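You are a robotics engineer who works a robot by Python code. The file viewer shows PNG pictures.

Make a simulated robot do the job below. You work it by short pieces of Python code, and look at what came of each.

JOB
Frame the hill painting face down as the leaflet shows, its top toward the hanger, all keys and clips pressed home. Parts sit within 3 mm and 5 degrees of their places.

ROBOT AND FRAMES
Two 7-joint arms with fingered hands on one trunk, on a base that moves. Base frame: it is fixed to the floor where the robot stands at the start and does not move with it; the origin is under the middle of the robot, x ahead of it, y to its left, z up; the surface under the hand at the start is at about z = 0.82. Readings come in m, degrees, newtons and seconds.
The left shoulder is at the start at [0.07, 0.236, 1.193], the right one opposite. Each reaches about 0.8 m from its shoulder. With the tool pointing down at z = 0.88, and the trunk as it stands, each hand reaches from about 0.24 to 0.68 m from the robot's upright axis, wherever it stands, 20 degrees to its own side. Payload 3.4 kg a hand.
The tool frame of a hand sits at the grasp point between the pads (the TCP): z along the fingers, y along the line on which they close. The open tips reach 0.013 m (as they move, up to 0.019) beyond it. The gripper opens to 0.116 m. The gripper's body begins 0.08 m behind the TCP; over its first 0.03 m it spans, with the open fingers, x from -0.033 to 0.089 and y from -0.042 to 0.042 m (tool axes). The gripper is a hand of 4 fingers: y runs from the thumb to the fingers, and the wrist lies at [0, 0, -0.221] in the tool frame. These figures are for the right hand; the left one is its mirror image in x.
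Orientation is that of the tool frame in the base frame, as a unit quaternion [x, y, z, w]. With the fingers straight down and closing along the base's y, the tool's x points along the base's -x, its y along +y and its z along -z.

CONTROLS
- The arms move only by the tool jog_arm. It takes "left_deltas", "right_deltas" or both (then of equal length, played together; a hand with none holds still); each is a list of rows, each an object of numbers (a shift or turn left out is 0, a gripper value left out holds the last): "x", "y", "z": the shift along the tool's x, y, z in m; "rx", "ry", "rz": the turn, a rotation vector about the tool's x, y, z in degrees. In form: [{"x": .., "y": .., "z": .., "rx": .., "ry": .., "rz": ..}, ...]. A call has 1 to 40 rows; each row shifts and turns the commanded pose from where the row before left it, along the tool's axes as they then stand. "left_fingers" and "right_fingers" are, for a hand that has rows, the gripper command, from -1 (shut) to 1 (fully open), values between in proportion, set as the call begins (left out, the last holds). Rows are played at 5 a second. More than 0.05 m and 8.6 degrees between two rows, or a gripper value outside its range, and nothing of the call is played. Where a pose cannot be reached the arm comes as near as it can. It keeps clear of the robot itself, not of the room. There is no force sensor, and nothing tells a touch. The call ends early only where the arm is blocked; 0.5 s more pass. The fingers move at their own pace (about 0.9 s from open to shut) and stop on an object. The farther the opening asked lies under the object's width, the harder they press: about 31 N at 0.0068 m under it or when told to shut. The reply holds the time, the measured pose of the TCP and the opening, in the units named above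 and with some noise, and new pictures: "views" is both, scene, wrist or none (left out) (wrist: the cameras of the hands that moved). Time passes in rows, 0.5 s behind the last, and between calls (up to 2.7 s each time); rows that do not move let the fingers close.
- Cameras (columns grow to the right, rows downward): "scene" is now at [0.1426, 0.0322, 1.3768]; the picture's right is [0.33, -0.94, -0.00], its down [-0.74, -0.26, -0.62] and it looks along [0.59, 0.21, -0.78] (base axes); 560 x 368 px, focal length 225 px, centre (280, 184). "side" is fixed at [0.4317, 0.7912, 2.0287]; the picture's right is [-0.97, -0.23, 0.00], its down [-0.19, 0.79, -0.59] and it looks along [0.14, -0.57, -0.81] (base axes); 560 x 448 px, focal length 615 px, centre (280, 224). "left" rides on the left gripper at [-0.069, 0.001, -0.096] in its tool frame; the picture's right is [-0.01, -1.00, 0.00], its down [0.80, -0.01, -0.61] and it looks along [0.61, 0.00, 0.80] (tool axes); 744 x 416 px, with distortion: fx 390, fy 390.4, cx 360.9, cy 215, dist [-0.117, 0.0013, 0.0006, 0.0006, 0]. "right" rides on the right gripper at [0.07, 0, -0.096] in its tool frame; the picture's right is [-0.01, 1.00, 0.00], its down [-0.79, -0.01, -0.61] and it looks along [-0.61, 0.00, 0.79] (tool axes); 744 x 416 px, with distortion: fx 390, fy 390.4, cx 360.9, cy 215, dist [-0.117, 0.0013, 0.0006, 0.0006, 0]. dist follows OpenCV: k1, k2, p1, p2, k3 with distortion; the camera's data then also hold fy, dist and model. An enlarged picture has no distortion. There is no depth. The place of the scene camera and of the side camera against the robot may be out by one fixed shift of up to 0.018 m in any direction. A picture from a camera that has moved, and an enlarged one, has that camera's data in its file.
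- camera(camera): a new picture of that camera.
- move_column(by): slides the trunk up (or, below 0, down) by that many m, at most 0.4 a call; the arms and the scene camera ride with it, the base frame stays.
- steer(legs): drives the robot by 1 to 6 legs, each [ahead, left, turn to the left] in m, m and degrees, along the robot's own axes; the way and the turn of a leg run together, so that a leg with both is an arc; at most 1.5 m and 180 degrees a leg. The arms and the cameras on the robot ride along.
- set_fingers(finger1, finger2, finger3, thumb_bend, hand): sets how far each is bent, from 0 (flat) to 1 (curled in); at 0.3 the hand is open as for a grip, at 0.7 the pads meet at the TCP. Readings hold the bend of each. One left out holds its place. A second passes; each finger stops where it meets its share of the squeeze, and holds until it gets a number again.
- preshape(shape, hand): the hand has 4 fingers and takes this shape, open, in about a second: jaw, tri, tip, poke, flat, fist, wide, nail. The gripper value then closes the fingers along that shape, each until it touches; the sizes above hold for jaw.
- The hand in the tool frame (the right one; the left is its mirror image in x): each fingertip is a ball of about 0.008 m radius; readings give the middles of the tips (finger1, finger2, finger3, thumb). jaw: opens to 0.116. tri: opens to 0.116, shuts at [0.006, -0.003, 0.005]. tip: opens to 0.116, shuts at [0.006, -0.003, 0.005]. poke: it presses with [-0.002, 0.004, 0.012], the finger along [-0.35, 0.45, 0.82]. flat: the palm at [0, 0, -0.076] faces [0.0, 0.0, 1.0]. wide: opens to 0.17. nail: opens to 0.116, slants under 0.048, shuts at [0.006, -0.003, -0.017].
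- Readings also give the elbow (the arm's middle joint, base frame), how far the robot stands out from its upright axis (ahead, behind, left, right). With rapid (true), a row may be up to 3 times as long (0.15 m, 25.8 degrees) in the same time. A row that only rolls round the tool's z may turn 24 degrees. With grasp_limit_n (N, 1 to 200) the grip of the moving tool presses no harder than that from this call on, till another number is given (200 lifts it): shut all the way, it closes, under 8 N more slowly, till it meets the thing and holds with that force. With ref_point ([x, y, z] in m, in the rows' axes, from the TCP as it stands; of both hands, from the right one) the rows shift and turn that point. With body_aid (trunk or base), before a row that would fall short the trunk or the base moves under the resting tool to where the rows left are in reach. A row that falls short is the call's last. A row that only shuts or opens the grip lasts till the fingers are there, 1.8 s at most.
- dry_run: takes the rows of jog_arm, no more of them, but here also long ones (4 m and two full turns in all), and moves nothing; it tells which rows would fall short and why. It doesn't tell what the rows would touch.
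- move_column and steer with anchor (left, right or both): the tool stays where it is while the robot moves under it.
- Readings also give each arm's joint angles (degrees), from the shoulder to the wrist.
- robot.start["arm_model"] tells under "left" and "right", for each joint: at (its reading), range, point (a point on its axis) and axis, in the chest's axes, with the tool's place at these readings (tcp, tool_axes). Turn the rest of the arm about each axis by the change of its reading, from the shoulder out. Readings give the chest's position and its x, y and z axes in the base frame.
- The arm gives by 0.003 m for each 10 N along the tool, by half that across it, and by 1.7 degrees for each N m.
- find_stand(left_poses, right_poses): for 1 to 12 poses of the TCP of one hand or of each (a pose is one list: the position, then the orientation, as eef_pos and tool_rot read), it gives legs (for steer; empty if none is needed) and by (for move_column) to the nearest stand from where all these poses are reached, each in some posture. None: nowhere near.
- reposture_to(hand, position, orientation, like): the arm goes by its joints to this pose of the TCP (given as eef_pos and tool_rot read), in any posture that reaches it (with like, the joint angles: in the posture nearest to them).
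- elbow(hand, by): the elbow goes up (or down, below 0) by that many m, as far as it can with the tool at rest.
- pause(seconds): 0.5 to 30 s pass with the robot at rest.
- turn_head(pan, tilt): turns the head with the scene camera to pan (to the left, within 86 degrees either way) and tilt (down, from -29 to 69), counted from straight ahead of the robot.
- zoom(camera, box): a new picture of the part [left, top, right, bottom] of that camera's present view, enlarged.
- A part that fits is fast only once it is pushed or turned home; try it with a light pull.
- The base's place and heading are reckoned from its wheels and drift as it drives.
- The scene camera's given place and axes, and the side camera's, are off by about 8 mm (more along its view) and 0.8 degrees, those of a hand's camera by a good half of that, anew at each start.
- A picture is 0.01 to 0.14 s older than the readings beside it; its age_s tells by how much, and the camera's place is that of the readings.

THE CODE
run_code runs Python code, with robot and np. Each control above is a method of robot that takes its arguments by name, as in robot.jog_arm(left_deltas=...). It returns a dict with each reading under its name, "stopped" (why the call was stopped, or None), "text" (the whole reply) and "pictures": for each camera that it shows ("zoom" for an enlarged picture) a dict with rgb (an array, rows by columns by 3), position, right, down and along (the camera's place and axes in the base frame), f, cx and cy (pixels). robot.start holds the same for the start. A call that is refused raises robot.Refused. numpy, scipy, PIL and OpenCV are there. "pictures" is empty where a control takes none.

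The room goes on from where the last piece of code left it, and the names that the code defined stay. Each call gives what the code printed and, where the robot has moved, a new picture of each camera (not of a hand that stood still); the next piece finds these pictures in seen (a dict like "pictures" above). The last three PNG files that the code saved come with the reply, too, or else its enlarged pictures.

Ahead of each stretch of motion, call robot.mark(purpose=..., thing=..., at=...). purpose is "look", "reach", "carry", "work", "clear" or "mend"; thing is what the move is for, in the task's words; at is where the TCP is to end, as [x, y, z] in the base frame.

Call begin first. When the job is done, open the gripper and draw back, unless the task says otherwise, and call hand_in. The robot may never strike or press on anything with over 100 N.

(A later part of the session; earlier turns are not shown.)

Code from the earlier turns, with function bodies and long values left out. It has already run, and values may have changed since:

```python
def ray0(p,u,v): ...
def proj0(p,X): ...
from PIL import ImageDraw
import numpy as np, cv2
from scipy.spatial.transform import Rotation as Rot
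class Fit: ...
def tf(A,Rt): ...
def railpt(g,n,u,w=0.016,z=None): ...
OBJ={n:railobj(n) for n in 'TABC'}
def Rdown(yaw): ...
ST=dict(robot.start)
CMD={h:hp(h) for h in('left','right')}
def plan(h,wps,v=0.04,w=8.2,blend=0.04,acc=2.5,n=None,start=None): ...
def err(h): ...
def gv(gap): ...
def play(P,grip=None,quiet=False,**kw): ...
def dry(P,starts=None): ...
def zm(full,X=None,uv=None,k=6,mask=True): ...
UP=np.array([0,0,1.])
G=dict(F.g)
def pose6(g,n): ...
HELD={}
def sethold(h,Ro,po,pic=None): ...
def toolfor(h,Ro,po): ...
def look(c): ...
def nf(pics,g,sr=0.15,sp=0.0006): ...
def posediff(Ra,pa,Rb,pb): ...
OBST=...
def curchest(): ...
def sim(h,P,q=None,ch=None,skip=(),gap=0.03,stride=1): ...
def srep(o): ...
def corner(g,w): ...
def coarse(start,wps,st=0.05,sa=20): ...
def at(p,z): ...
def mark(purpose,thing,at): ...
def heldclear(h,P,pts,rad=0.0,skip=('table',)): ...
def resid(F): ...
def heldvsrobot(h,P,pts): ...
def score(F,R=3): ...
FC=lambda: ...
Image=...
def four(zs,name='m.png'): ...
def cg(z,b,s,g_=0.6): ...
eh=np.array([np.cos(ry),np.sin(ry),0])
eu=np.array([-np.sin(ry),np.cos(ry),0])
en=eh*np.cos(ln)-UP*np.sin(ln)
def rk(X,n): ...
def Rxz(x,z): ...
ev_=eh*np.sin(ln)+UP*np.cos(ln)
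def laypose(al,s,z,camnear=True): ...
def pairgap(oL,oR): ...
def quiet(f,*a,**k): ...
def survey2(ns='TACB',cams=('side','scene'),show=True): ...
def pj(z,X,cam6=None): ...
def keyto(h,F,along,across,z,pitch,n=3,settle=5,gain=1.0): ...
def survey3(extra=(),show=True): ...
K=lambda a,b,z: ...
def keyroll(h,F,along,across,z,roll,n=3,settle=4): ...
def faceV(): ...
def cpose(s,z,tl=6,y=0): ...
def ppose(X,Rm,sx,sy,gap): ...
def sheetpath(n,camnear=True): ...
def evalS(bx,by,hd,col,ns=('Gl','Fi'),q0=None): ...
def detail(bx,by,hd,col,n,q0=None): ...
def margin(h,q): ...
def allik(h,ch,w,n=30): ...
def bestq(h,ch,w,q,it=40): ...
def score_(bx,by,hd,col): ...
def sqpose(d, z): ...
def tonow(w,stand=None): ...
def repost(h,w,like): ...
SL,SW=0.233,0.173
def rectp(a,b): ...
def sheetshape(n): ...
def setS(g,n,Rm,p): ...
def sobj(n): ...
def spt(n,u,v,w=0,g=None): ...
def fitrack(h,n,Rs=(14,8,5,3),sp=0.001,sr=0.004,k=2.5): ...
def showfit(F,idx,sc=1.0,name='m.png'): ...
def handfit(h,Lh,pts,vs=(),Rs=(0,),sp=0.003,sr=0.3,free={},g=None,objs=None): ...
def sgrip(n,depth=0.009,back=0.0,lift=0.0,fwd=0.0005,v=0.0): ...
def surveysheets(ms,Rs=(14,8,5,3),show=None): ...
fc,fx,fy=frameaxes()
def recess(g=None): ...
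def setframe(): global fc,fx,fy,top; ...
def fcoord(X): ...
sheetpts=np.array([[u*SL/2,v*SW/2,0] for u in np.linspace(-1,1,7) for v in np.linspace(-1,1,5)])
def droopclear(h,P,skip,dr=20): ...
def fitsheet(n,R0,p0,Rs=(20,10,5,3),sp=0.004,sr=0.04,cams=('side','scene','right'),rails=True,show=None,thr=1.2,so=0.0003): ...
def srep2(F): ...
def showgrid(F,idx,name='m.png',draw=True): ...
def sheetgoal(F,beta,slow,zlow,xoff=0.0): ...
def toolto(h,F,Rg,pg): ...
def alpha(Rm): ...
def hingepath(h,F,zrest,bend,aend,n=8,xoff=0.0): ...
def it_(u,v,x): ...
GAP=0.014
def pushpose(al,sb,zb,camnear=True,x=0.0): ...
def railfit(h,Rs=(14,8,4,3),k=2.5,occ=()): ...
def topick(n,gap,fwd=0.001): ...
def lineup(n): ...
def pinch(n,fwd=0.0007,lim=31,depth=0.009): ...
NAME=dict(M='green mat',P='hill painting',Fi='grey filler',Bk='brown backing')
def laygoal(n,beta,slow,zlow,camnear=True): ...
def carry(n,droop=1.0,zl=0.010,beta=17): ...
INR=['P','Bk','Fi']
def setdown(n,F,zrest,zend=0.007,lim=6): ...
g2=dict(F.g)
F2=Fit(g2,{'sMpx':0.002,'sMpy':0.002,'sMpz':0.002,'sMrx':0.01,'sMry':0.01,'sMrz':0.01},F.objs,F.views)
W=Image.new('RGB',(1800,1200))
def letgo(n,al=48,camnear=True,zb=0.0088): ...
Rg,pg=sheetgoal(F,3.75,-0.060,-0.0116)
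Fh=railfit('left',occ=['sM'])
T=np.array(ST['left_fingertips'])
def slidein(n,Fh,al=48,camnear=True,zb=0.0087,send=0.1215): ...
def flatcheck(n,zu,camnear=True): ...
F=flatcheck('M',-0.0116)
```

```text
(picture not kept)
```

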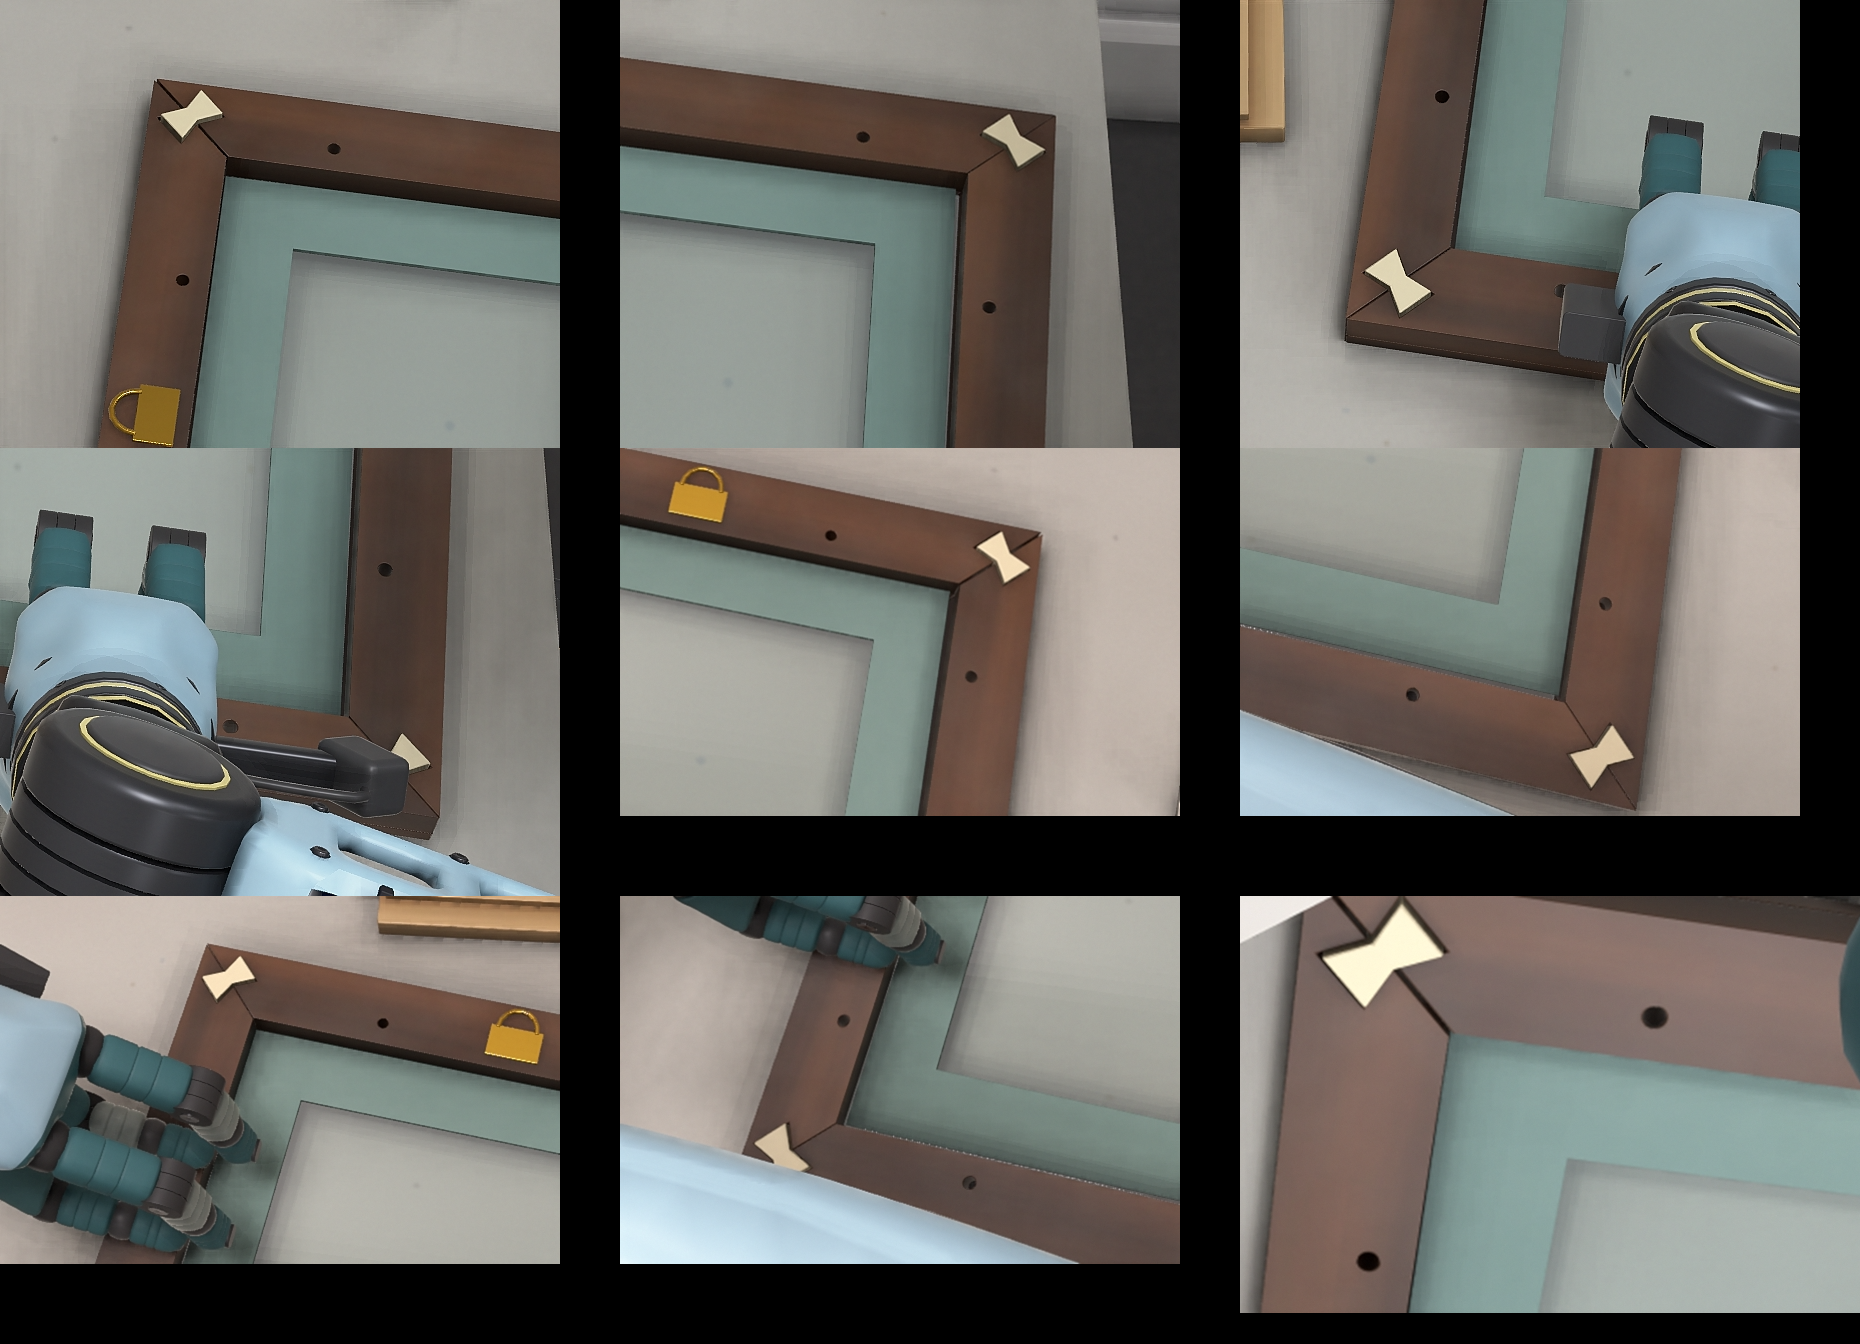

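```python
Rg,pg=laygoal('M',0,-0.1155,-0.0116); gA=dict(F.g); setS(gA,'M',Rg,pg)
W=Image.new('RGB',(1800,1350)); k=0
for r_,(u,v) in enumerate(((-1,-1),(-1,1),(1,-1))):
    for j,cm in enumerate(('side','scene','right')):
        Xl=np.array([u*0.0865,v*0.0565,0.001]); X=tf(Xl,pose6(gA,'sM')); best=None
        for z,_ in F.vs:
            if z['cam']!=cm: continue
            a=proj0(F.pic(z,F.g),X)[0]; H_,W_=z['rgb'].shape[:2]; m=min(a[0],W_-a[0],a[1],H_-a[1])
            if best is None or m>best[0]: best=(m,z,a)
        m,z,a=best; b=(int(a[0])-37,int(a[1])-28,int(a[0])+38,int(a[1])+28); im=Image.fromarray(cg(z,b,8,0.8)); d=ImageDraw.Draw(im); q=F.pic(z,F.g)
        for gg,col in((gA,(255,0,0)),(F.g,(0,0,255))):
            for t in np.linspace(0,0.012,9):
                for Y in(Xl-[u*t,0,0],Xl-[0,v*t,0]):
                    c_=(proj0(q,tf(Y,pose6(gg,'sM')))[0]-b[:2]+0.5)*8; d.ellipse([c_[0]-2,c_[1]-2,c_[0]+2,c_[1]+2],fill=col)
        W.paste(im,(600*j,450*r_))
W.save('m.png')
```

```text
at 379 s; pictures: m.png
```

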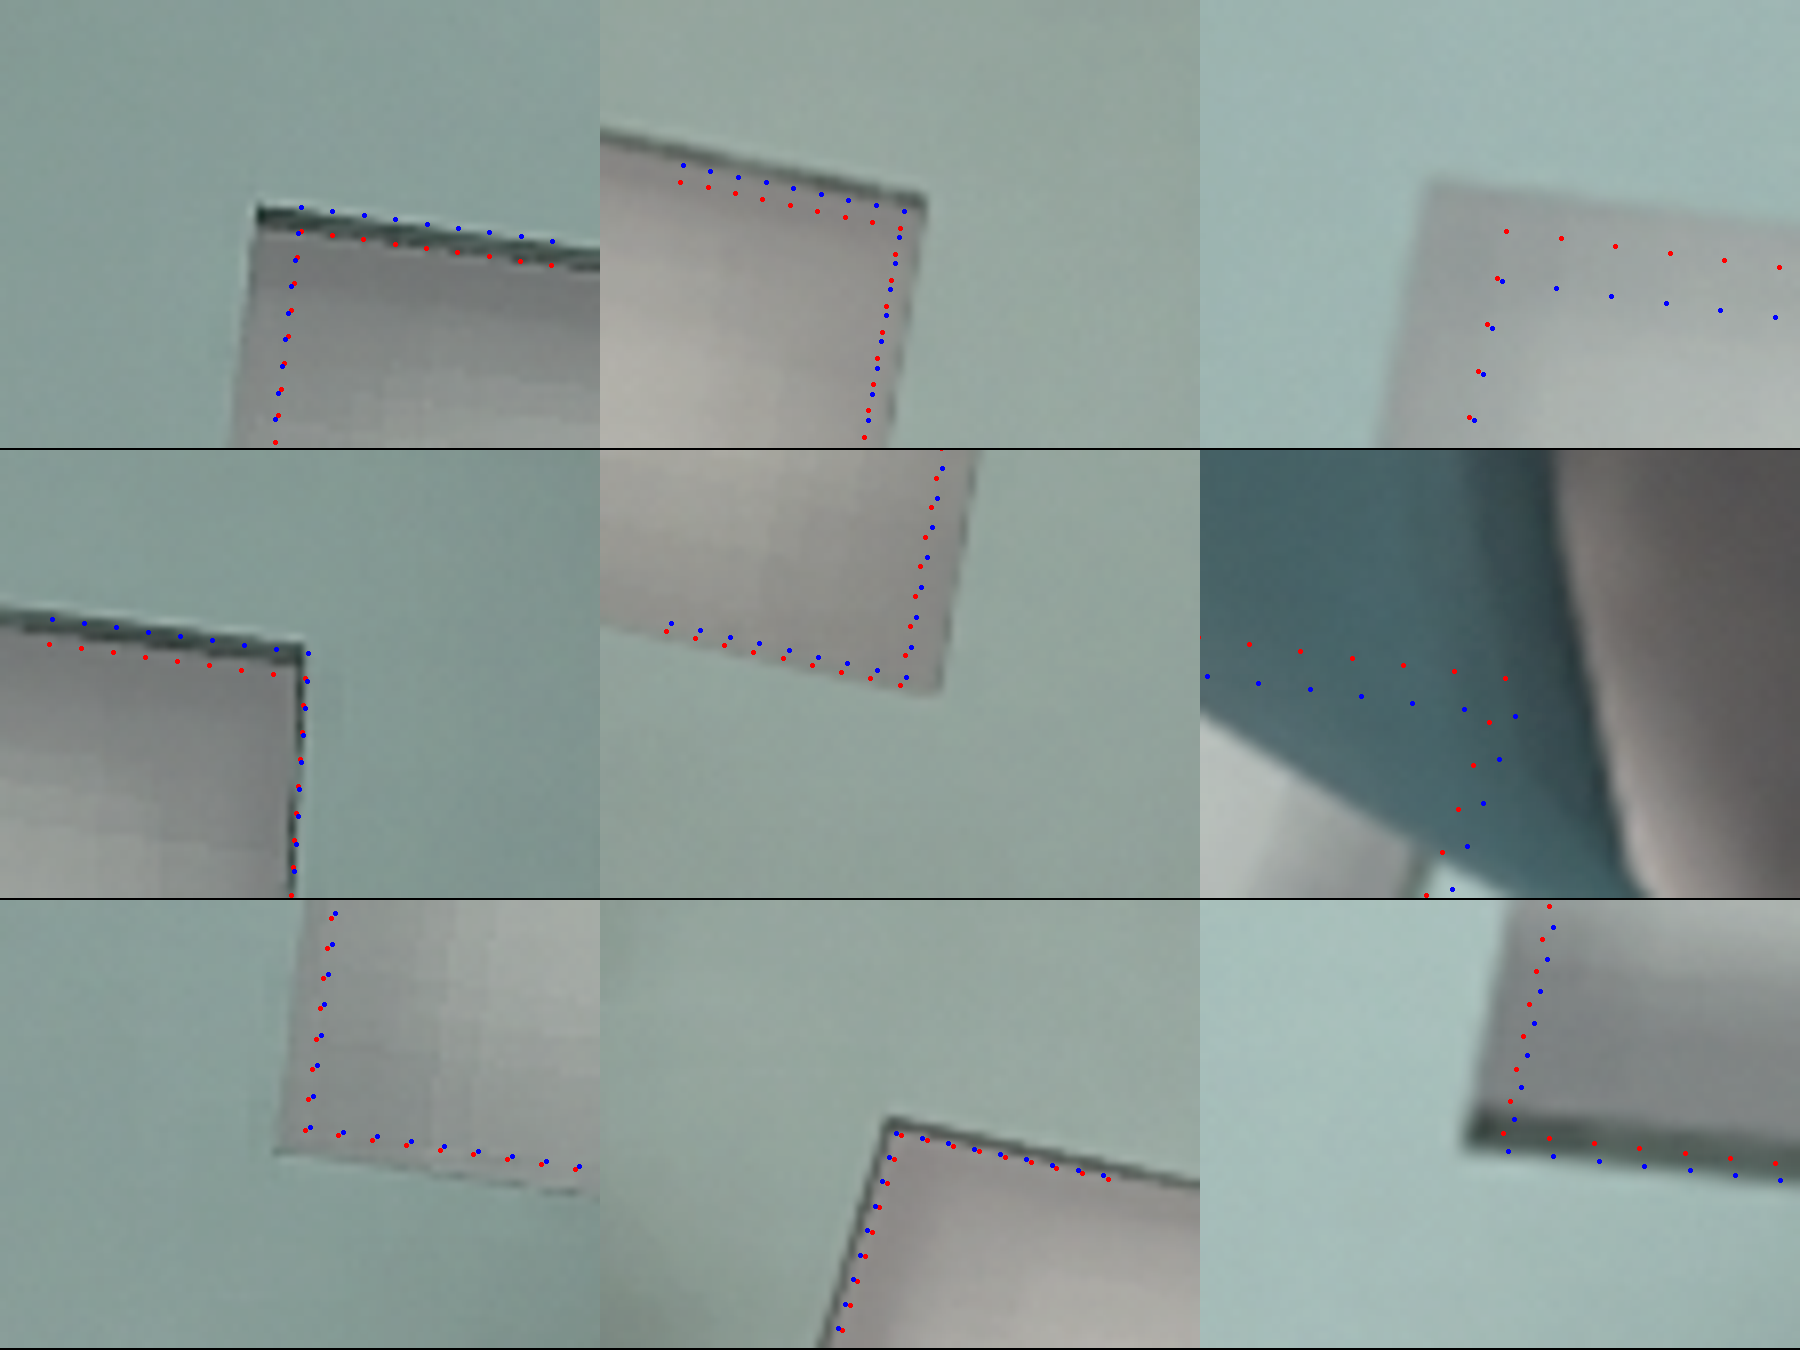

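```python
def tri0(obs):
    A=np.zeros((3,3)); b=np.zeros(3)
    for q,uv in obs:
        o,d=ray0(q,*uv); M=np.eye(3)-np.outer(d,d); A+=M; b+=M@o
    X=np.linalg.solve(A,b); return X,[np.round(proj0(q,X)[0]-uv,1) for q,uv in obs]
picks={(-1,-1):dict(side=(257,203),scene=(328,194),right=(223,178)),(-1,1):dict(side=(307,196),scene=(340,248)),(1,-1):dict(side=(273,252),scene=(285,214),right=(261,252))}
for (u,v),pk_ in picks.items():
    obs=[]
    for cm,px_ in pk_.items():
        X=tf(np.array([u*0.0865,v*0.0565,0.001]),pose6(gA,'sM')); best=None
        for z,_ in F.vs:
            if z['cam']!=cm: continue
            a=proj0(F.pic(z,F.g),X)[0]; H_,W_=z['rgb'].shape[:2]; m=min(a[0],W_-a[0],a[1],H_-a[1])
            if best is None or m>best[0]: best=(m,z,a)
        m,z,a=best; obs.append((F.pic(z,F.g),np.array([int(a[0])-37,int(a[1])-28])+np.array(px_)/8-0.5))
    X,e=tri0(obs); print((u,v),fcoord(X),e)
```

```text
(-1, -1) [ 58.9 -86.7  -9.7] [array([-0.3,  0.2]), array([ 0.2, -0. ]), array([0.7, 0.2])]
(-1, 1) [-56.5 -87.6 -10.1] [array([0.1, 0.1]), array([ 0.1, -0.1])]
(1, -1) [57.7 88.8 -9.8] [array([0.2, 0.2]), array([ 0.2, -0.2]), array([0.1, 0. ])]
at 379 s; pictures: none, as the robot has not moved
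```

```python
setS(G,'M',*laygoal('M',0,-0.1156,-0.0116))
def tgrip(n,depth=0.011,back=0.0,fwd=0.0005,u=0.0):
    Rs_,ps=pose6(G,'s'+n); return ps+Rs_@[u,SW/2-(depth-0.005-back),-fwd],Rxz(-Rs_[:,0],-Rs_[:,1])
wg=tgrip('P'); Rs_,ps=pose6(G,'sP'); sethold('right',Rs_,ps,dict(tcp=wg[0],Rt=wg[1]))
HO=(np.stack([-fy,UP,-fx],1),at(fc+fx*0.035,0.958))   # painting at the hand-over: face away from the robot
print(np.linalg.det(HO[0]))
wh=toolfor('right',*HO)
PR1=plan('right',[(np.array([0.61,-0.03,1.12]),Rdown(104)),tgrip('P',back=0.05),tgrip('P',back=0.024)],v=0.04,blend=0.03)
lift=(wg[0]+ev_*0.025-en*0.003,wg[1]); v1=(np.array([0.56,0.10,1.037]),Rdown(100)); v2=(np.array([0.475,0.10,1.037]),Rdown(50)); v3=(wh[0]+[0.003,0,0],Rdown(-20))
PR2=plan('right',[wg],start=PR1[-1],v=0.012); PR3=plan('right',[lift,v1,v2,v3,wh],start=wg,v=0.03,w=8.2,blend=0.02)
oR=sim('right',PR1+PR2+PR3,gap=0.002,skip=('sP',)); print(len(PR1),len(PR3),srep(oR),oR['Q'][len(PR1)].round(0),oR['Q'][:,3].min())
print(heldclear('right',PR3,sheetpts,skip=('sP',)),heldvsrobot('right',PR3,sheetpts)); print(dry({'right':PR1+PR2+PR3}))
def hogrip(S,depth=0.009,back=0.0): return S[1]+S[0]@[-(SL/2-(depth-0.005-back)),0,0],Rxz(-S[0][:,1],S[0][:,0])
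p,Rm=CMD['left']; wait=hogrip(HO,back=0.05)
PL1=plan('left',[(p+fy*0.02+UP*0.035,Rm),wait],v=0.04,blend=0.02); oL=sim('left',PL1+[hogrip(HO)],gap=0.002); print(len(PL1),srep(oL),wait[0],dry({'left':PL1+[hogrip(HO)]}))
print('arm gap',pairgap({'Q':[oL['Q'][-1]]},{'Q':[oR['Q'][-1]]}))
o=sim('left',coarse(hogrip(HO),[laypose(16,0.155,0.92,False),laypose(35,0.167,0.85,False),pushpose(50,0.183,0.009,False),pushpose(50,0.1215,0.009,False)]),q=oL['Q'][-1],gap=0.002); print(srep(o))
print(dry({'left':[PL1[-1],hogrip(HO),laypose(16,0.155,0.92,False),laypose(35,0.167,0.85,False),pushpose(50,0.183,0.009,False),pushpose(50,0.1215,0.009,False)]}))
```

```text
1.0
12 29 ({'e': 0.023, 'lim': 0.268, 'leaf': 0.042, 'sBk': 0.012, 'sFi': 0.073}, [113.0, -1.0, -101.0, 105.0, 111.0, -74.0, 92.0]) [  93.  -23.  -99.   27.  108.  -98. -147.] 25.308764828687885
{'table': 0.018} (0.001, 0.067)
right hand would fall short: row 5, 6, 7, 8, 9 (row 5: joint 2 at its end (1 is at the shoulder); short by 0.019 m and 2.0 degrees; another posture of the arm reaches the last pose; with body_aid the robot looks for a place from which the rows are in reach)
16 ({'e': 0.0, 'lim': 5.713, 'table': 0.031}, [-34.0, 19.0, 25.0, 112.0, 118.0, -95.0, -4.0]) [0.4413 0.2611 0.958 ] every row is in reach
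arm gap 0.089
({'e': 0.0, 'lim': 4.05, 'table': -0.001}, [-55.0, 49.0, 17.0, 137.0, 79.0, -60.0, 111.0])
every row is in reach
at 379 s; pictures: scene, side
```

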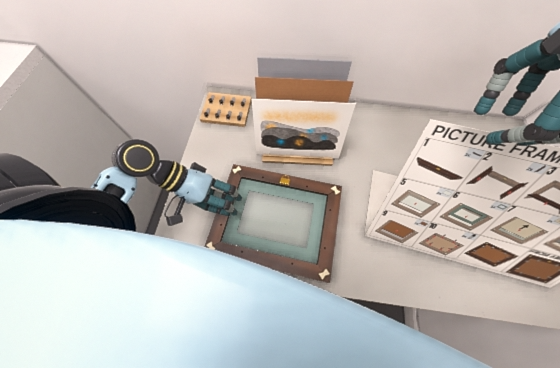

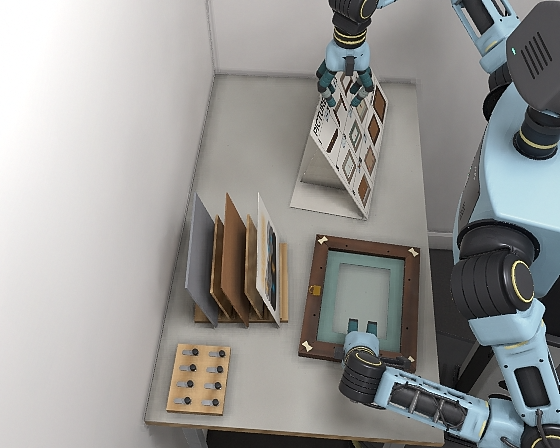

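```python
chN=curchest(); qR=np.array(ST['right_joint angles'],float)
for u in(-0.03,-0.045,-0.06,-0.075):
    for tl in(0,7):
        out=[]
        for back in(0.04,0.0):
            w=tgrip('P',u=u,back=back); w=(w[0],Rot.from_rotvec(eu*np.radians(-tl)).as_matrix()@w[1]); q,e=bestq('right',chN,w,[93,-10,-99,40,108,-98,-147]); out.append((round(margin('right',q).min()),q.round(0).tolist(),round(e,4)))
        print(u,tl,w[1][:,2].round(2),out)
for s in(0.0,0.03,0.06):
    w=(at(fc+fx*0.04+fy*s,1.038),Rdown(-85.5)); q,e=bestq('right',chN,w,[113,0,-100,105,111,-74,92]); print(s,round(margin('right',q).min()),q.round(0),e)
```

```text
-0.03 0 [-0.25 -0.06 -0.97] [(-7, [94.0, -30.0, -100.0, 10.0, 108.0, -104.0, -158.0], np.float64(0.0162)), (1, [90.0, -22.0, -98.0, 25.0, 105.0, -99.0, -151.0], np.float64(0.0036))]
-0.03 7 [-0.13 -0.03 -0.99] [(5, [96.0, -18.0, -97.0, 35.0, 105.0, -96.0, -146.0], np.float64(0.0)), (9, [92.0, -14.0, -98.0, 43.0, 102.0, -92.0, -142.0], np.float64(0.0))]
-0.045 0 [-0.25 -0.06 -0.97] [(-5, [94.0, -28.0, -100.0, 10.0, 108.0, -104.0, -160.0], np.float64(0.0124)), (-2, [89.0, -25.0, -98.0, 16.0, 103.0, -100.0, -157.0], np.float64(0.0))]
-0.045 7 [-0.13 -0.03 -0.99] [(9, [96.0, -14.0, -99.0, 39.0, 106.0, -95.0, -146.0], np.float64(0.0)), (12, [92.0, -11.0, -99.0, 46.0, 103.0, -91.0, -143.0], np.float64(0.0))]
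-0.06 0 [-0.25 -0.06 -0.97] [(-4, [93.0, -27.0, -101.0, 10.0, 108.0, -105.0, -161.0], np.float64(0.0089)), (4, [90.0, -19.0, -99.0, 25.0, 105.0, -99.0, -154.0], np.float64(0.0))]
-0.06 7 [-0.13 -0.03 -0.99] [(12, [97.0, -11.0, -100.0, 42.0, 108.0, -94.0, -146.0], np.float64(0.0)), (15, [93.0, -8.0, -100.0, 49.0, 104.0, -90.0, -143.0], np.float64(0.0))]
-0.075 0 [-0.25 -0.06 -0.97] [(3, [94.0, -20.0, -99.0, 20.0, 107.0, -103.0, -158.0], np.float64(0.0016)), (8, [91.0, -15.0, -101.0, 30.0, 107.0, -98.0, -153.0], np.float64(0.0))]
-0.075 7 [-0.13 -0.03 -0.99] [(15, [98.0, -8.0, -102.0, 44.0, 109.0, -93.0, -147.0], np.float64(0.0)), (18, [94.0, -5.0, -101.0, 51.0, 105.0, -90.0, -144.0], np.float64(0.0))]
0.0 23 [108.  -0. -97. 104. 106. -79.  93.] 3.059097935517111e-15
0.03 17 [106.  -6. -95.  98. 105. -81.  93.] 4.984841049539465e-15
0.06 11 [104. -12. -94.  91. 103. -83.  93.] 7.801126628937128e-15
at 379 s; pictures: none, as the robot has not moved
```

```python
def tgrip(n,depth=0.011,back=0.0,fwd=0.0005,u=0.0,tl=11):
    Rs_,ps=pose6(G,'s'+n); Rm=Rot.from_rotvec(Rs_[:,0]*np.radians(-tl)).as_matrix()@Rxz(-Rs_[:,0],-Rs_[:,1])
    return ps+Rs_@[u,SW/2-depth+back,-fwd]-Rm@[0,0,0.005],Rm
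U=-0.02
wg=tgrip('P',u=U); w0_=tgrip('P',u=U,tl=0); sethold('right',Rs_,ps,dict(tcp=w0_[0],Rt=w0_[1]))
HO=(np.stack([-fy,UP,-fx],1),at(fc+fx*0.035-fy*0.01,0.958)); wh=toolfor('right',*HO); print(wh[0])
PR1=plan('right',[(np.array([0.60,-0.04,1.115]),Rdown(104)),tgrip('P',u=U,back=0.055),tgrip('P',u=U,back=0.026)],v=0.04,blend=0.03)
lift=(wg[0]+ev_*0.025-en*0.002,wg[1]); v1=(np.array([0.575,0.075,1.037]),Rdown(102)); v2=(np.array([0.465,0.08,1.039]),Rdown(55)); v3=(np.array([0.445,0.095,1.039]),Rdown(-15))
PR2=plan('right',[wg],start=PR1[-1],v=0.012); PR3=plan('right',[lift,v1,v2,v3,wh],start=wg,v=0.03,w=8.4,blend=0.02)
oR=sim('right',PR1+PR2+PR3,gap=0.002,skip=('sP',)); print(len(PR1),len(PR3),srep(oR),oR['Q'][len(PR1)].round(0),oR['Q'][:,3].min())
print(heldclear('right',PR3[5:],sheetpts,skip=()),'max x',[round(((sheetpts@HELD['right'][0].T+HELD['right'][1])@R_.T+p_)[:,0].max(),3) for p_,R_ in PR3[::2]]); print(dry({'right':PR1+PR2+PR3}))
p,Rm=CMD['left']; wait=hogrip(HO,back=0.06)
PL1=plan('left',[(p+fy*0.02+UP*0.035,Rm),wait],v=0.04,blend=0.02); print(len(PL1),dry({'left':PL1,'right':PR1}))
```

```text
[0.4538 0.1092 1.0385]
11 29 ({'e': 0.0, 'self': 0.068, 'lim': 9.328, 'leaf': 0.038, 'sBk': 0.019, 'sFi': 0.076}, [133.0, -9.0, -113.0, 103.0, 132.0, -58.0, 82.0]) [  98.  -13. -102.   48.  108.  -88. -140.] 45.88449523275856
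{'sP': 0.022, 'table': 0.05} max x [np.float64(0.676), np.float64(0.648), np.float64(0.584), np.float64(0.548), np.float64(0.547), np.float64(0.552), np.float64(0.572), np.float64(0.584), np.float64(0.586), np.float64(0.578), np.float64(0.564), np.float64(0.542), np.float64(0.512), np.float64(0.479), np.float64(0.464)]
every row is in reach
16 every row is in reach
at 379 s; pictures: scene, side
```

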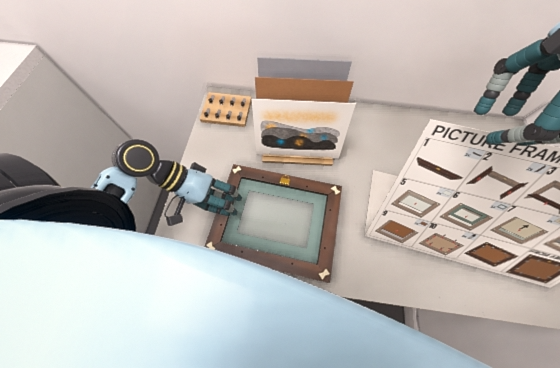

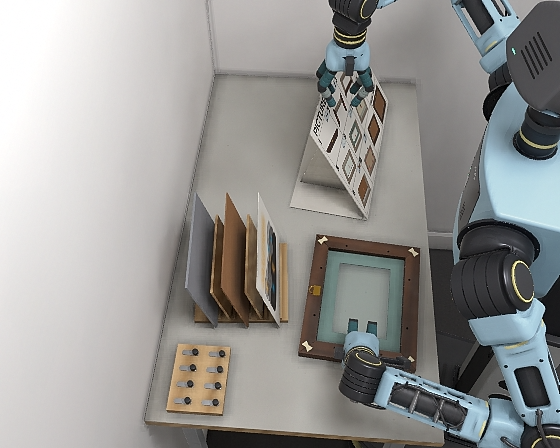

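```python
n_=len(PL1); PR1=plan('right',[(np.array([0.60,-0.04,1.115]),Rdown(104)),tgrip('P',u=U,back=0.055),tgrip('P',u=U,back=0.026)],v=0.04,blend=0.03,n=n_-1)
mark('reach','hill painting',wg[0].tolist())
play({'left':PL1,'right':PR1},{'left':gv(0.02),'right':gv(0.02)},quiet=True); print(err('left'),err('right'),ST['right_fingertips'],ST['right_joint angles'])
Lr=look('right'); X=spt('P',U/(SL/2),1)
za=zm(Lr,X,k=2.5,mask=False); g=dict(G); nf([Lr],g)
for i in range(3): g[f"n{Lr['pid']}_{i+3}"]=(CMD['right'][0]-Lr['tcp'])[i]
Fv=Fit(g,{},OBJ,[]); ns=['s'+m for m in INR]; zb=zm(Lr,spt('P',0.7,1),k=2.5,mask=False)
four([np.array(Fv.draw(za,ns,scale=1)),np.array(Fv.draw(zb,ns,scale=1)),zm(look('side'),X,k=6,mask=False),zm(look('scene'),X,k=6,mask=False)])
```

```text
(array([ 0.9663, -2.7029,  0.8   ]), array([ 0.1738, -0.0514,  0.044 ])) (array([-0.3202,  2.836 ,  0.4263]), array([ 0.1107, -0.0941,  0.1763])) [[0.0194, 0.0178, 0.0053], [-0.0193, 0.0182, 0.0051], [-0.0187, -0.0178, 0.0039], [0.019, -0.0177, 0.005]] [97.9, -12.2, -101.7, 49.2, 107.0, -87.4, -138.8]
at 384 s; pictures: scene, right, left, side, t.png, m.png
```

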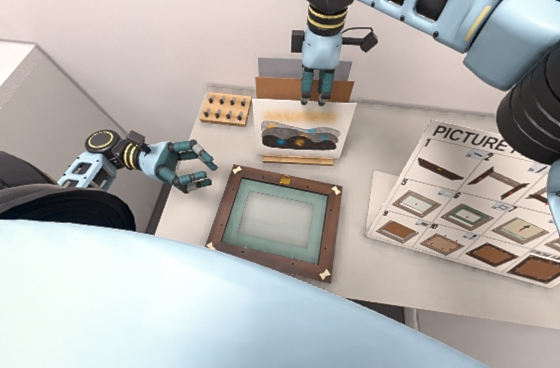

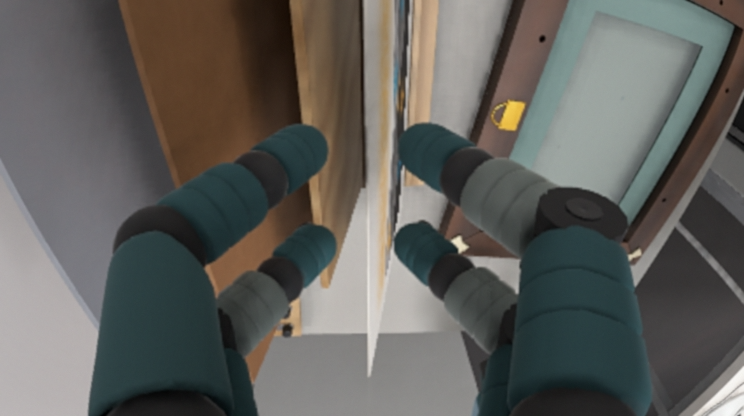

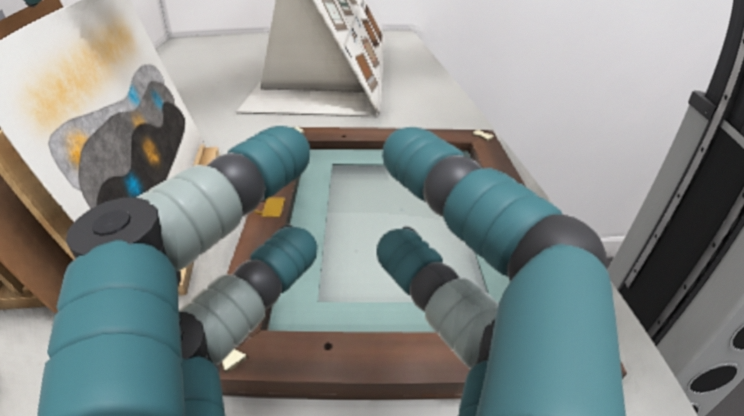

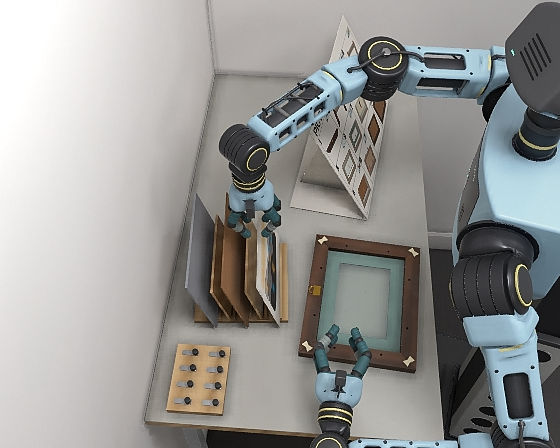

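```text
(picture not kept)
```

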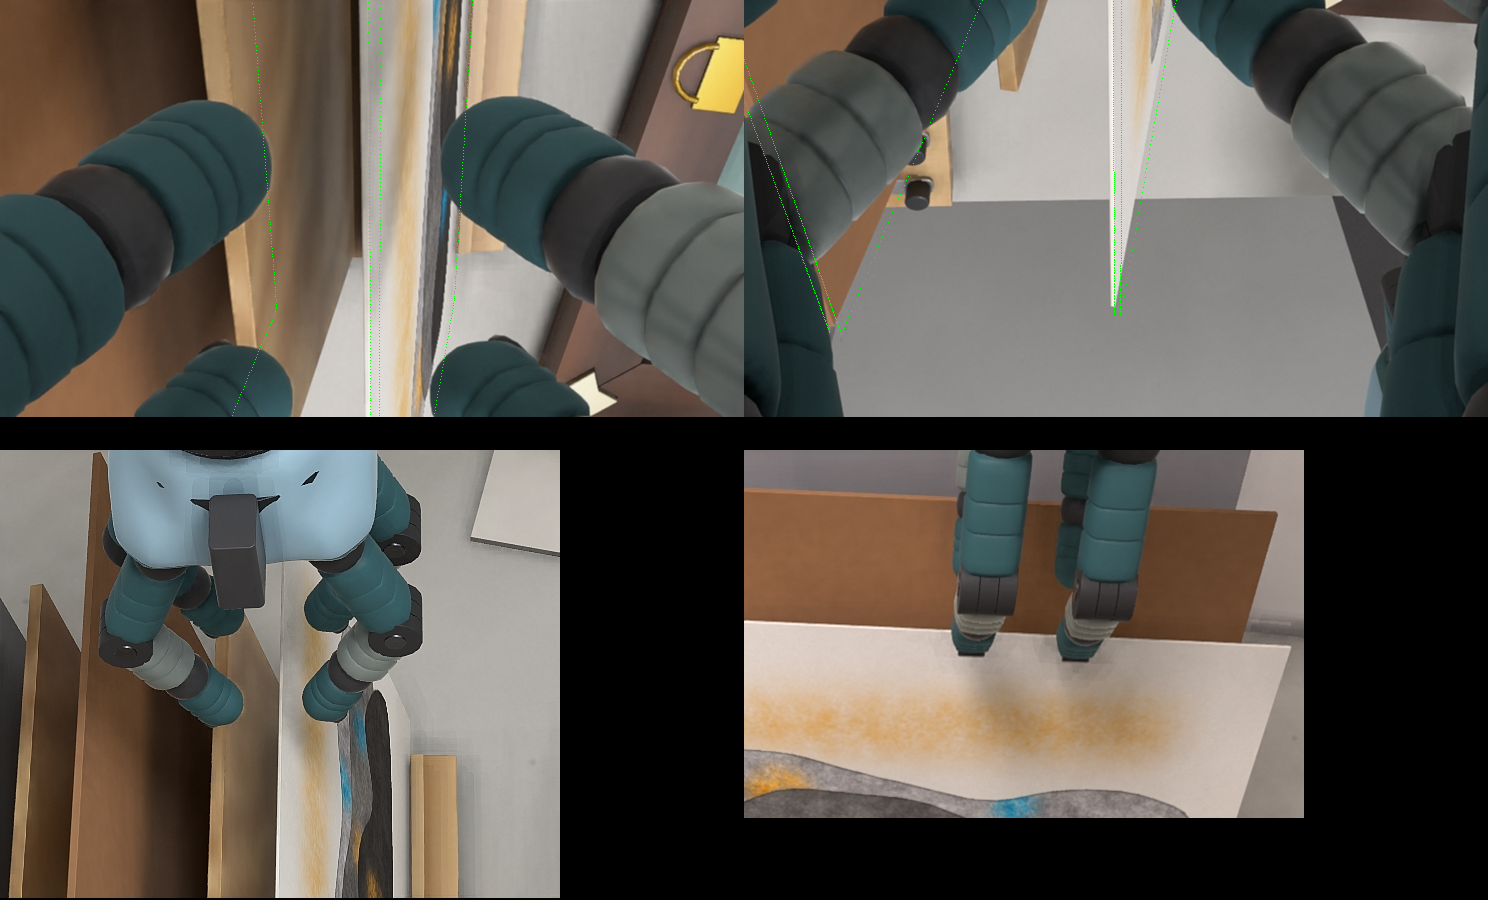

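```python
CMD['right']=(CMD['right'][0]-eh*0.0013+UP*0.0005,CMD['right'][1])
P=plan('right',[wg],v=0.014); play({'right':P},{'right':gv(0.012)},quiet=True); print(err('right'))
play({'right':[wg]*2},{'right':-1},quiet=True,grasp_limit_n=18); print(err('right'),ST['right_fingertips'],ST['time_s'])
mark('carry','hill painting',wh[0].tolist())
PR3=plan('right',[lift,v1,v2,v3,wh],v=0.03,w=8.4,blend=0.02); print([np.round(a[0],3).tolist() for a in PR3[:6]])
play({'right':PR3[:2]},quiet=True); print(err('right'),ST['time_s'])
Lr=look('right'); X=spt('P',0,0)
four([Lr,zm(look('side'),spt('P',1,-0.7),k=6,mask=False),zm(look('side'),X,k=3,mask=False),zm(look('scene'),X,k=3,mask=False)])
```

```text
(array([ 0.7208,  1.1272, -0.7138]), array([-0.0501, -0.1132,  0.1814]))
(array([ 1.0276,  1.8242, -1.5138]), array([ 0.1766, -0.0046,  0.0129])) [[0.0196, 0.0044, 0.0046], [-0.0197, 0.0049, 0.0041], [-0.019, -0.0058, 0.0042], [0.0195, -0.0062, 0.0029]] 386.4
[[0.652, 0.085, 1.0], [0.65, 0.085, 1.017], [0.625, 0.081, 1.026], [0.597, 0.078, 1.032], [0.569, 0.075, 1.037], [0.549, 0.076, 1.037]]
(array([ 0.3815,  2.1238, -2.167 ]), array([-0.001 , -0.0029,  0.1238])) 387.4
at 388 s; pictures: scene, right, side, t.png, m.png
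```

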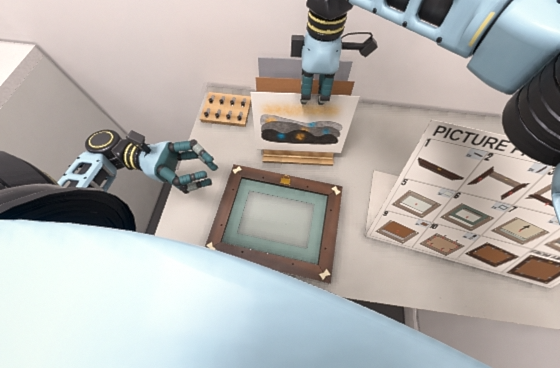

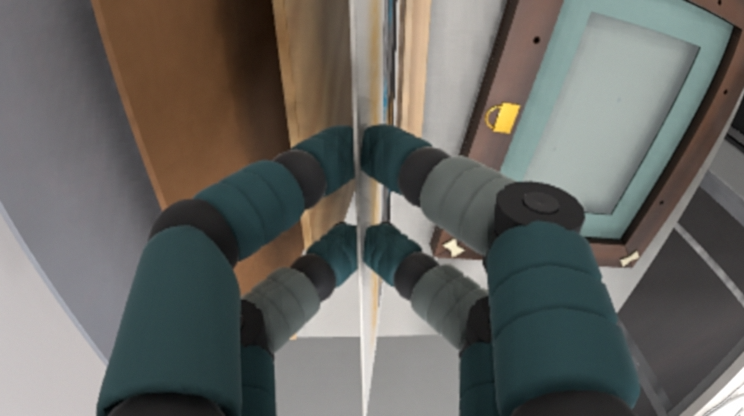

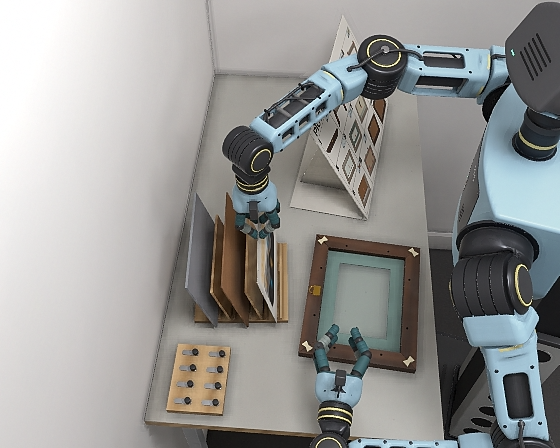

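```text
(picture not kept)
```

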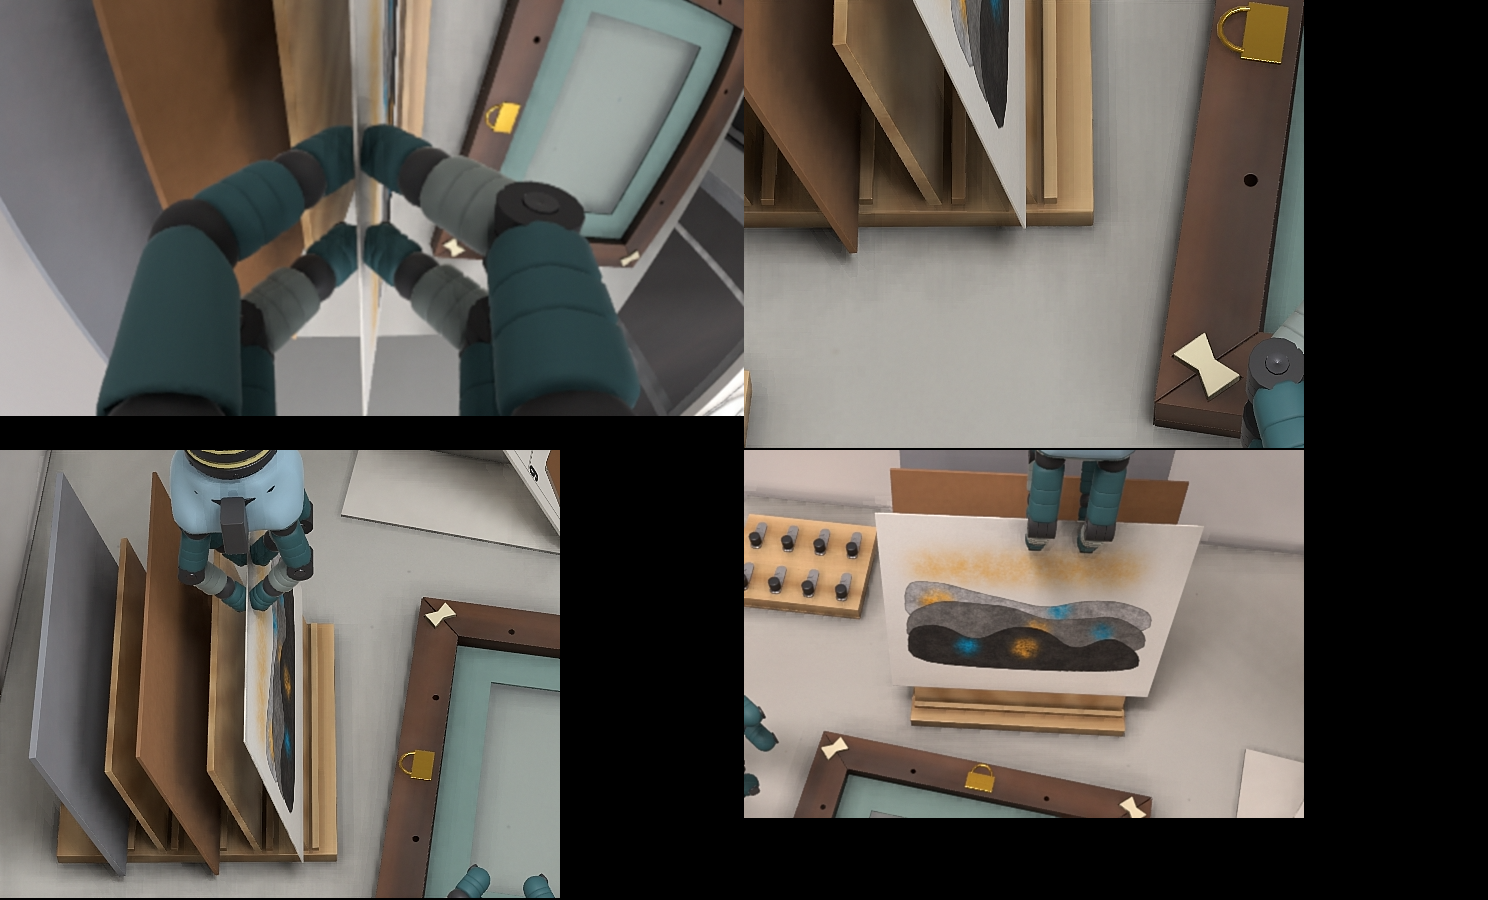

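```python
P=plan('right',[(CMD['right'][0]+[-0.01,-0.002,0.012],CMD['right'][1]),v1,v2,v3,wh],v=0.03,w=8.4,blend=0.02); print(len(P),dry({'right':P}))
play({'right':P+[P[-1]]},quiet=True); print(err('right'),ST['right_fingertips'],ST['right_joint angles'],ST['time_s'])
INR=['Bk','Fi']; OBST['rackfront']=OBST.pop('sP')
g=dict(G); setS(g,'P',*HO); Ll=look('left'); D=look('side'); S=look('scene')
nf([Ll],g)
for i in range(3): g[f"n{Ll['pid']}_{i+3}"]=(CMD['left'][0]-Ll['tcp'])[i]
Fv=Fit(g,{},OBJ,[]); zs=[zm(Ll,spt('P',-1,0.55,0,g),k=2,mask=False),zm(Ll,spt('P',-1,-0.55,0,g),k=2,mask=False),zm(D,HO[1],k=3.2,mask=False),zm(S,HO[1],k=2.6,mask=False)]
four([np.array(Fv.draw(z,['sP'],scale=1)) for z in zs])
```

```text
28 every row is in reach
(array([ 0.8713,  2.66  , -1.8   ]), array([-0.1564, -0.1675,  0.0462])) [[0.0196, 0.0044, 0.0046], [-0.0197, 0.0049, 0.0041], [-0.019, -0.0058, 0.0042], [0.0195, -0.0062, 0.0029]] [132.4, -8.9, -112.6, 103.3, 130.8, -58.4, 82.5] 397.3
at 397 s; pictures: scene, right, side, t.png, m.png
```

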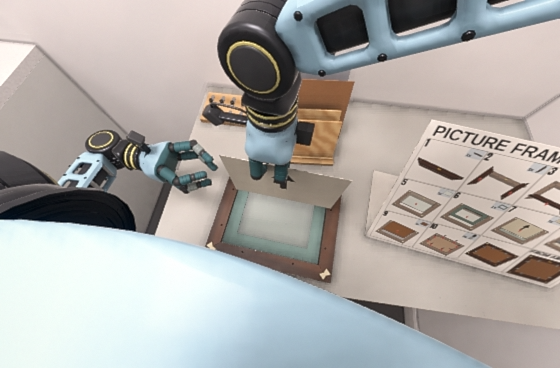

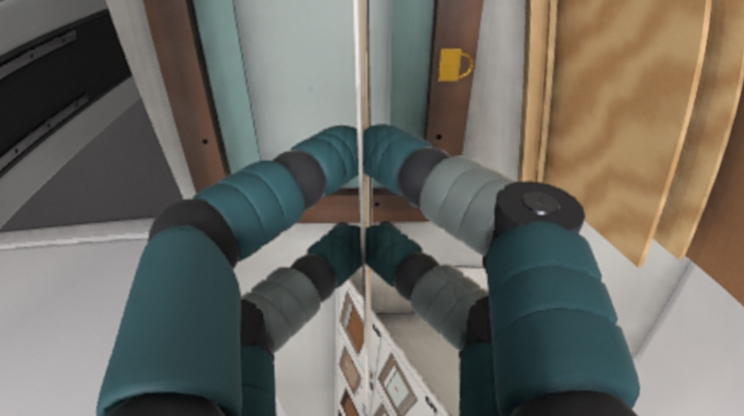

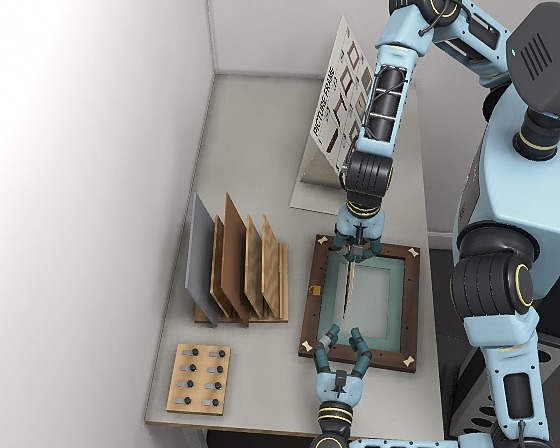

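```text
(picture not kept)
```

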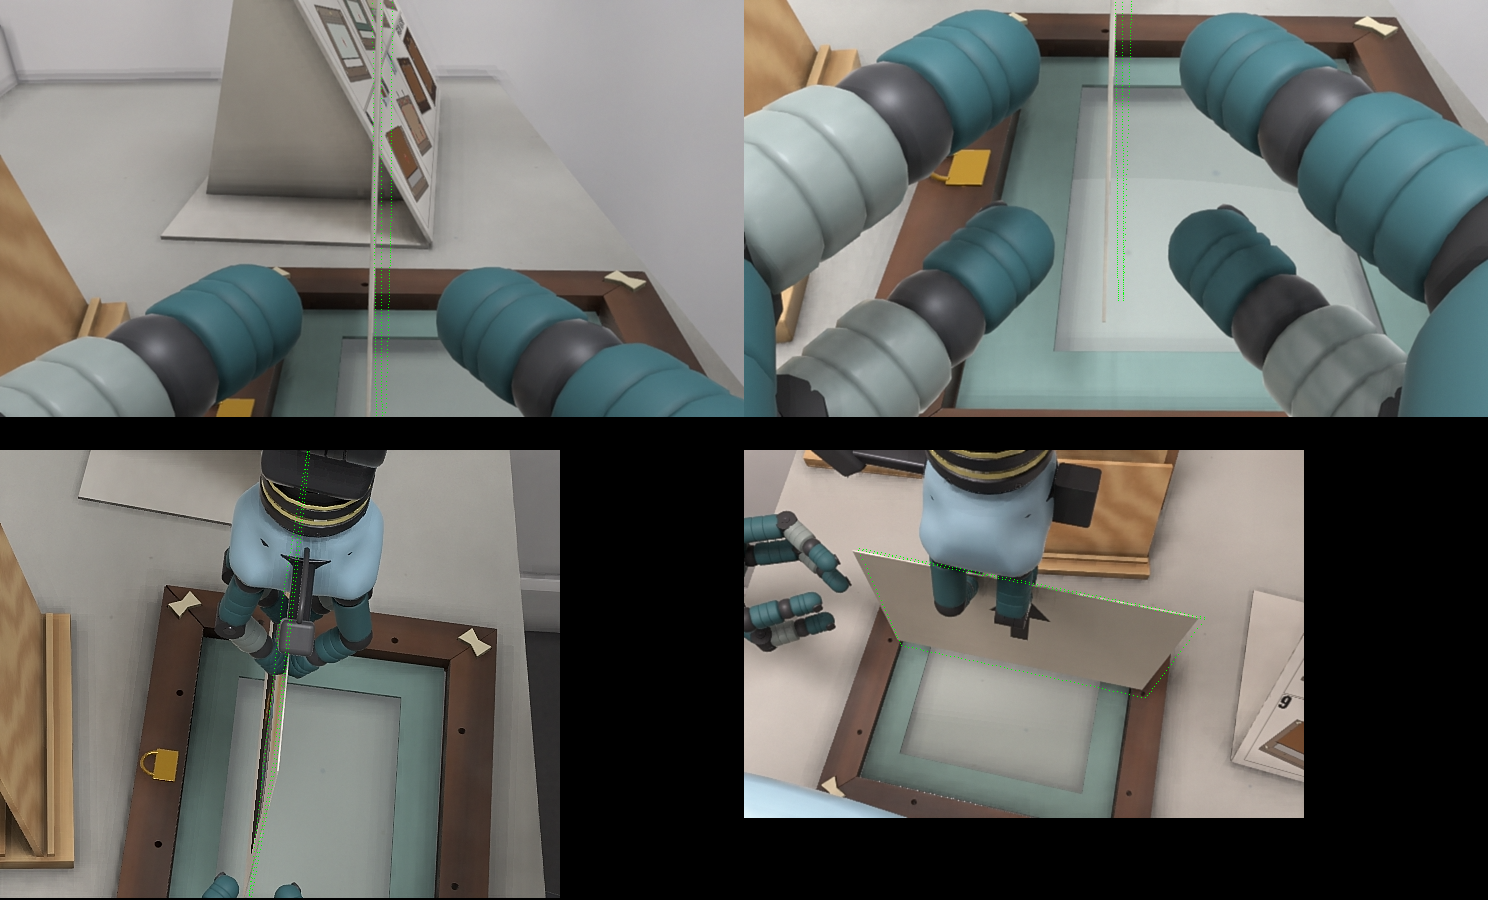

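```python
g=dict(G); setS(g,'P',Rot.from_rotvec(fy*np.radians(-1.5)).as_matrix()@HO[0],HO[1]+fx*0.001+fy*0.002-UP*0.002)
vs=[(zm(Ll,spt('P',-1,0.55,0,g),k=2.5),['sP']),(zm(Ll,spt('P',-1,-0.7,0,g),k=2.5),['sP'])]+[(zm(D,spt('P',u,v,0,g),k=6),['sP']) for u,v in((-1,0.8),(-1,-0.8))]+[(zm(S,spt('P',u,0,0,g),k=5),['sP']) for u in(-0.85,0.85)]
rv=[(zm(Ll,corner(G,w),k=3),list('TACB')) for w in('FR','NR')]+[(zm(Ll,railpt(G,'A',-0.03),k=2),list('TACB'))]+[(zm(S,corner(G,w)*0.85+FC()*0.15,k=5),list('TACB')) for w in('NL','NR')]
Fh=handfit('left',Ll,[],rv,Rs=(16,8,4,3),sp=0.002,sr=0.25,free=nf([S],g,0.2,0.002),g=g)
F=Fit(Fh.g,{'sPpx':0.003,'sPpy':0.003,'sPpz':0.003,'sPrx':0.02,'sPry':0.03,'sPrz':0.02},{'sP':OBJ['sP']},vs); F.run((14,8,4,3),step=8); F.vs=vs; F.n='P'; F.R,F.p=pose6(F.g,'sP')
print(posediff(HO[0],HO[1],F.R,F.p),resid(F)); print('edge in left tool',(Fh.Rt.T@(spt('P',-1,0,0,F.g)-Fh.t)*1000).round(1)); showgrid(F,range(6))
```

```text
true-cmd [-0.28 -2.58  0.95] [ 0.19  0.08 -0.16] true-read [-1.24  0.52  0.25] [-0.16  0.19 -0.26] [('le', 'T', 11, 0.66), ('le', 'C', 39, 0.24), ('le', 'C', 39, 0.3), ('le', 'B', 40, 0.2), ('le', 'T', 30, 0.51), ('le', 'A', 75, 0.21), ('sc', 'A', 86, 0.45), ('sc', 'B', 47, 1.09), ('sc', 'C', 104, 0.55), ('sc', 'B', 92, 0.63)]
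(array([ 1.7 ,  4.59, -0.19]), array([ 0.44, -2.07,  0.61])) [('le', 'sP', 34, 1.12), ('le', 'sP', 44, 1.18), ('si', 'sP', 104, 0.5), ('si', 'sP', 69, 0.58), ('sc', 'sP', 70, 0.39), ('sc', 'sP', 79, 0.46)]
edge in left tool [ 0.4  1.4 49. ]
at 397 s; pictures: t.png, m.png
```

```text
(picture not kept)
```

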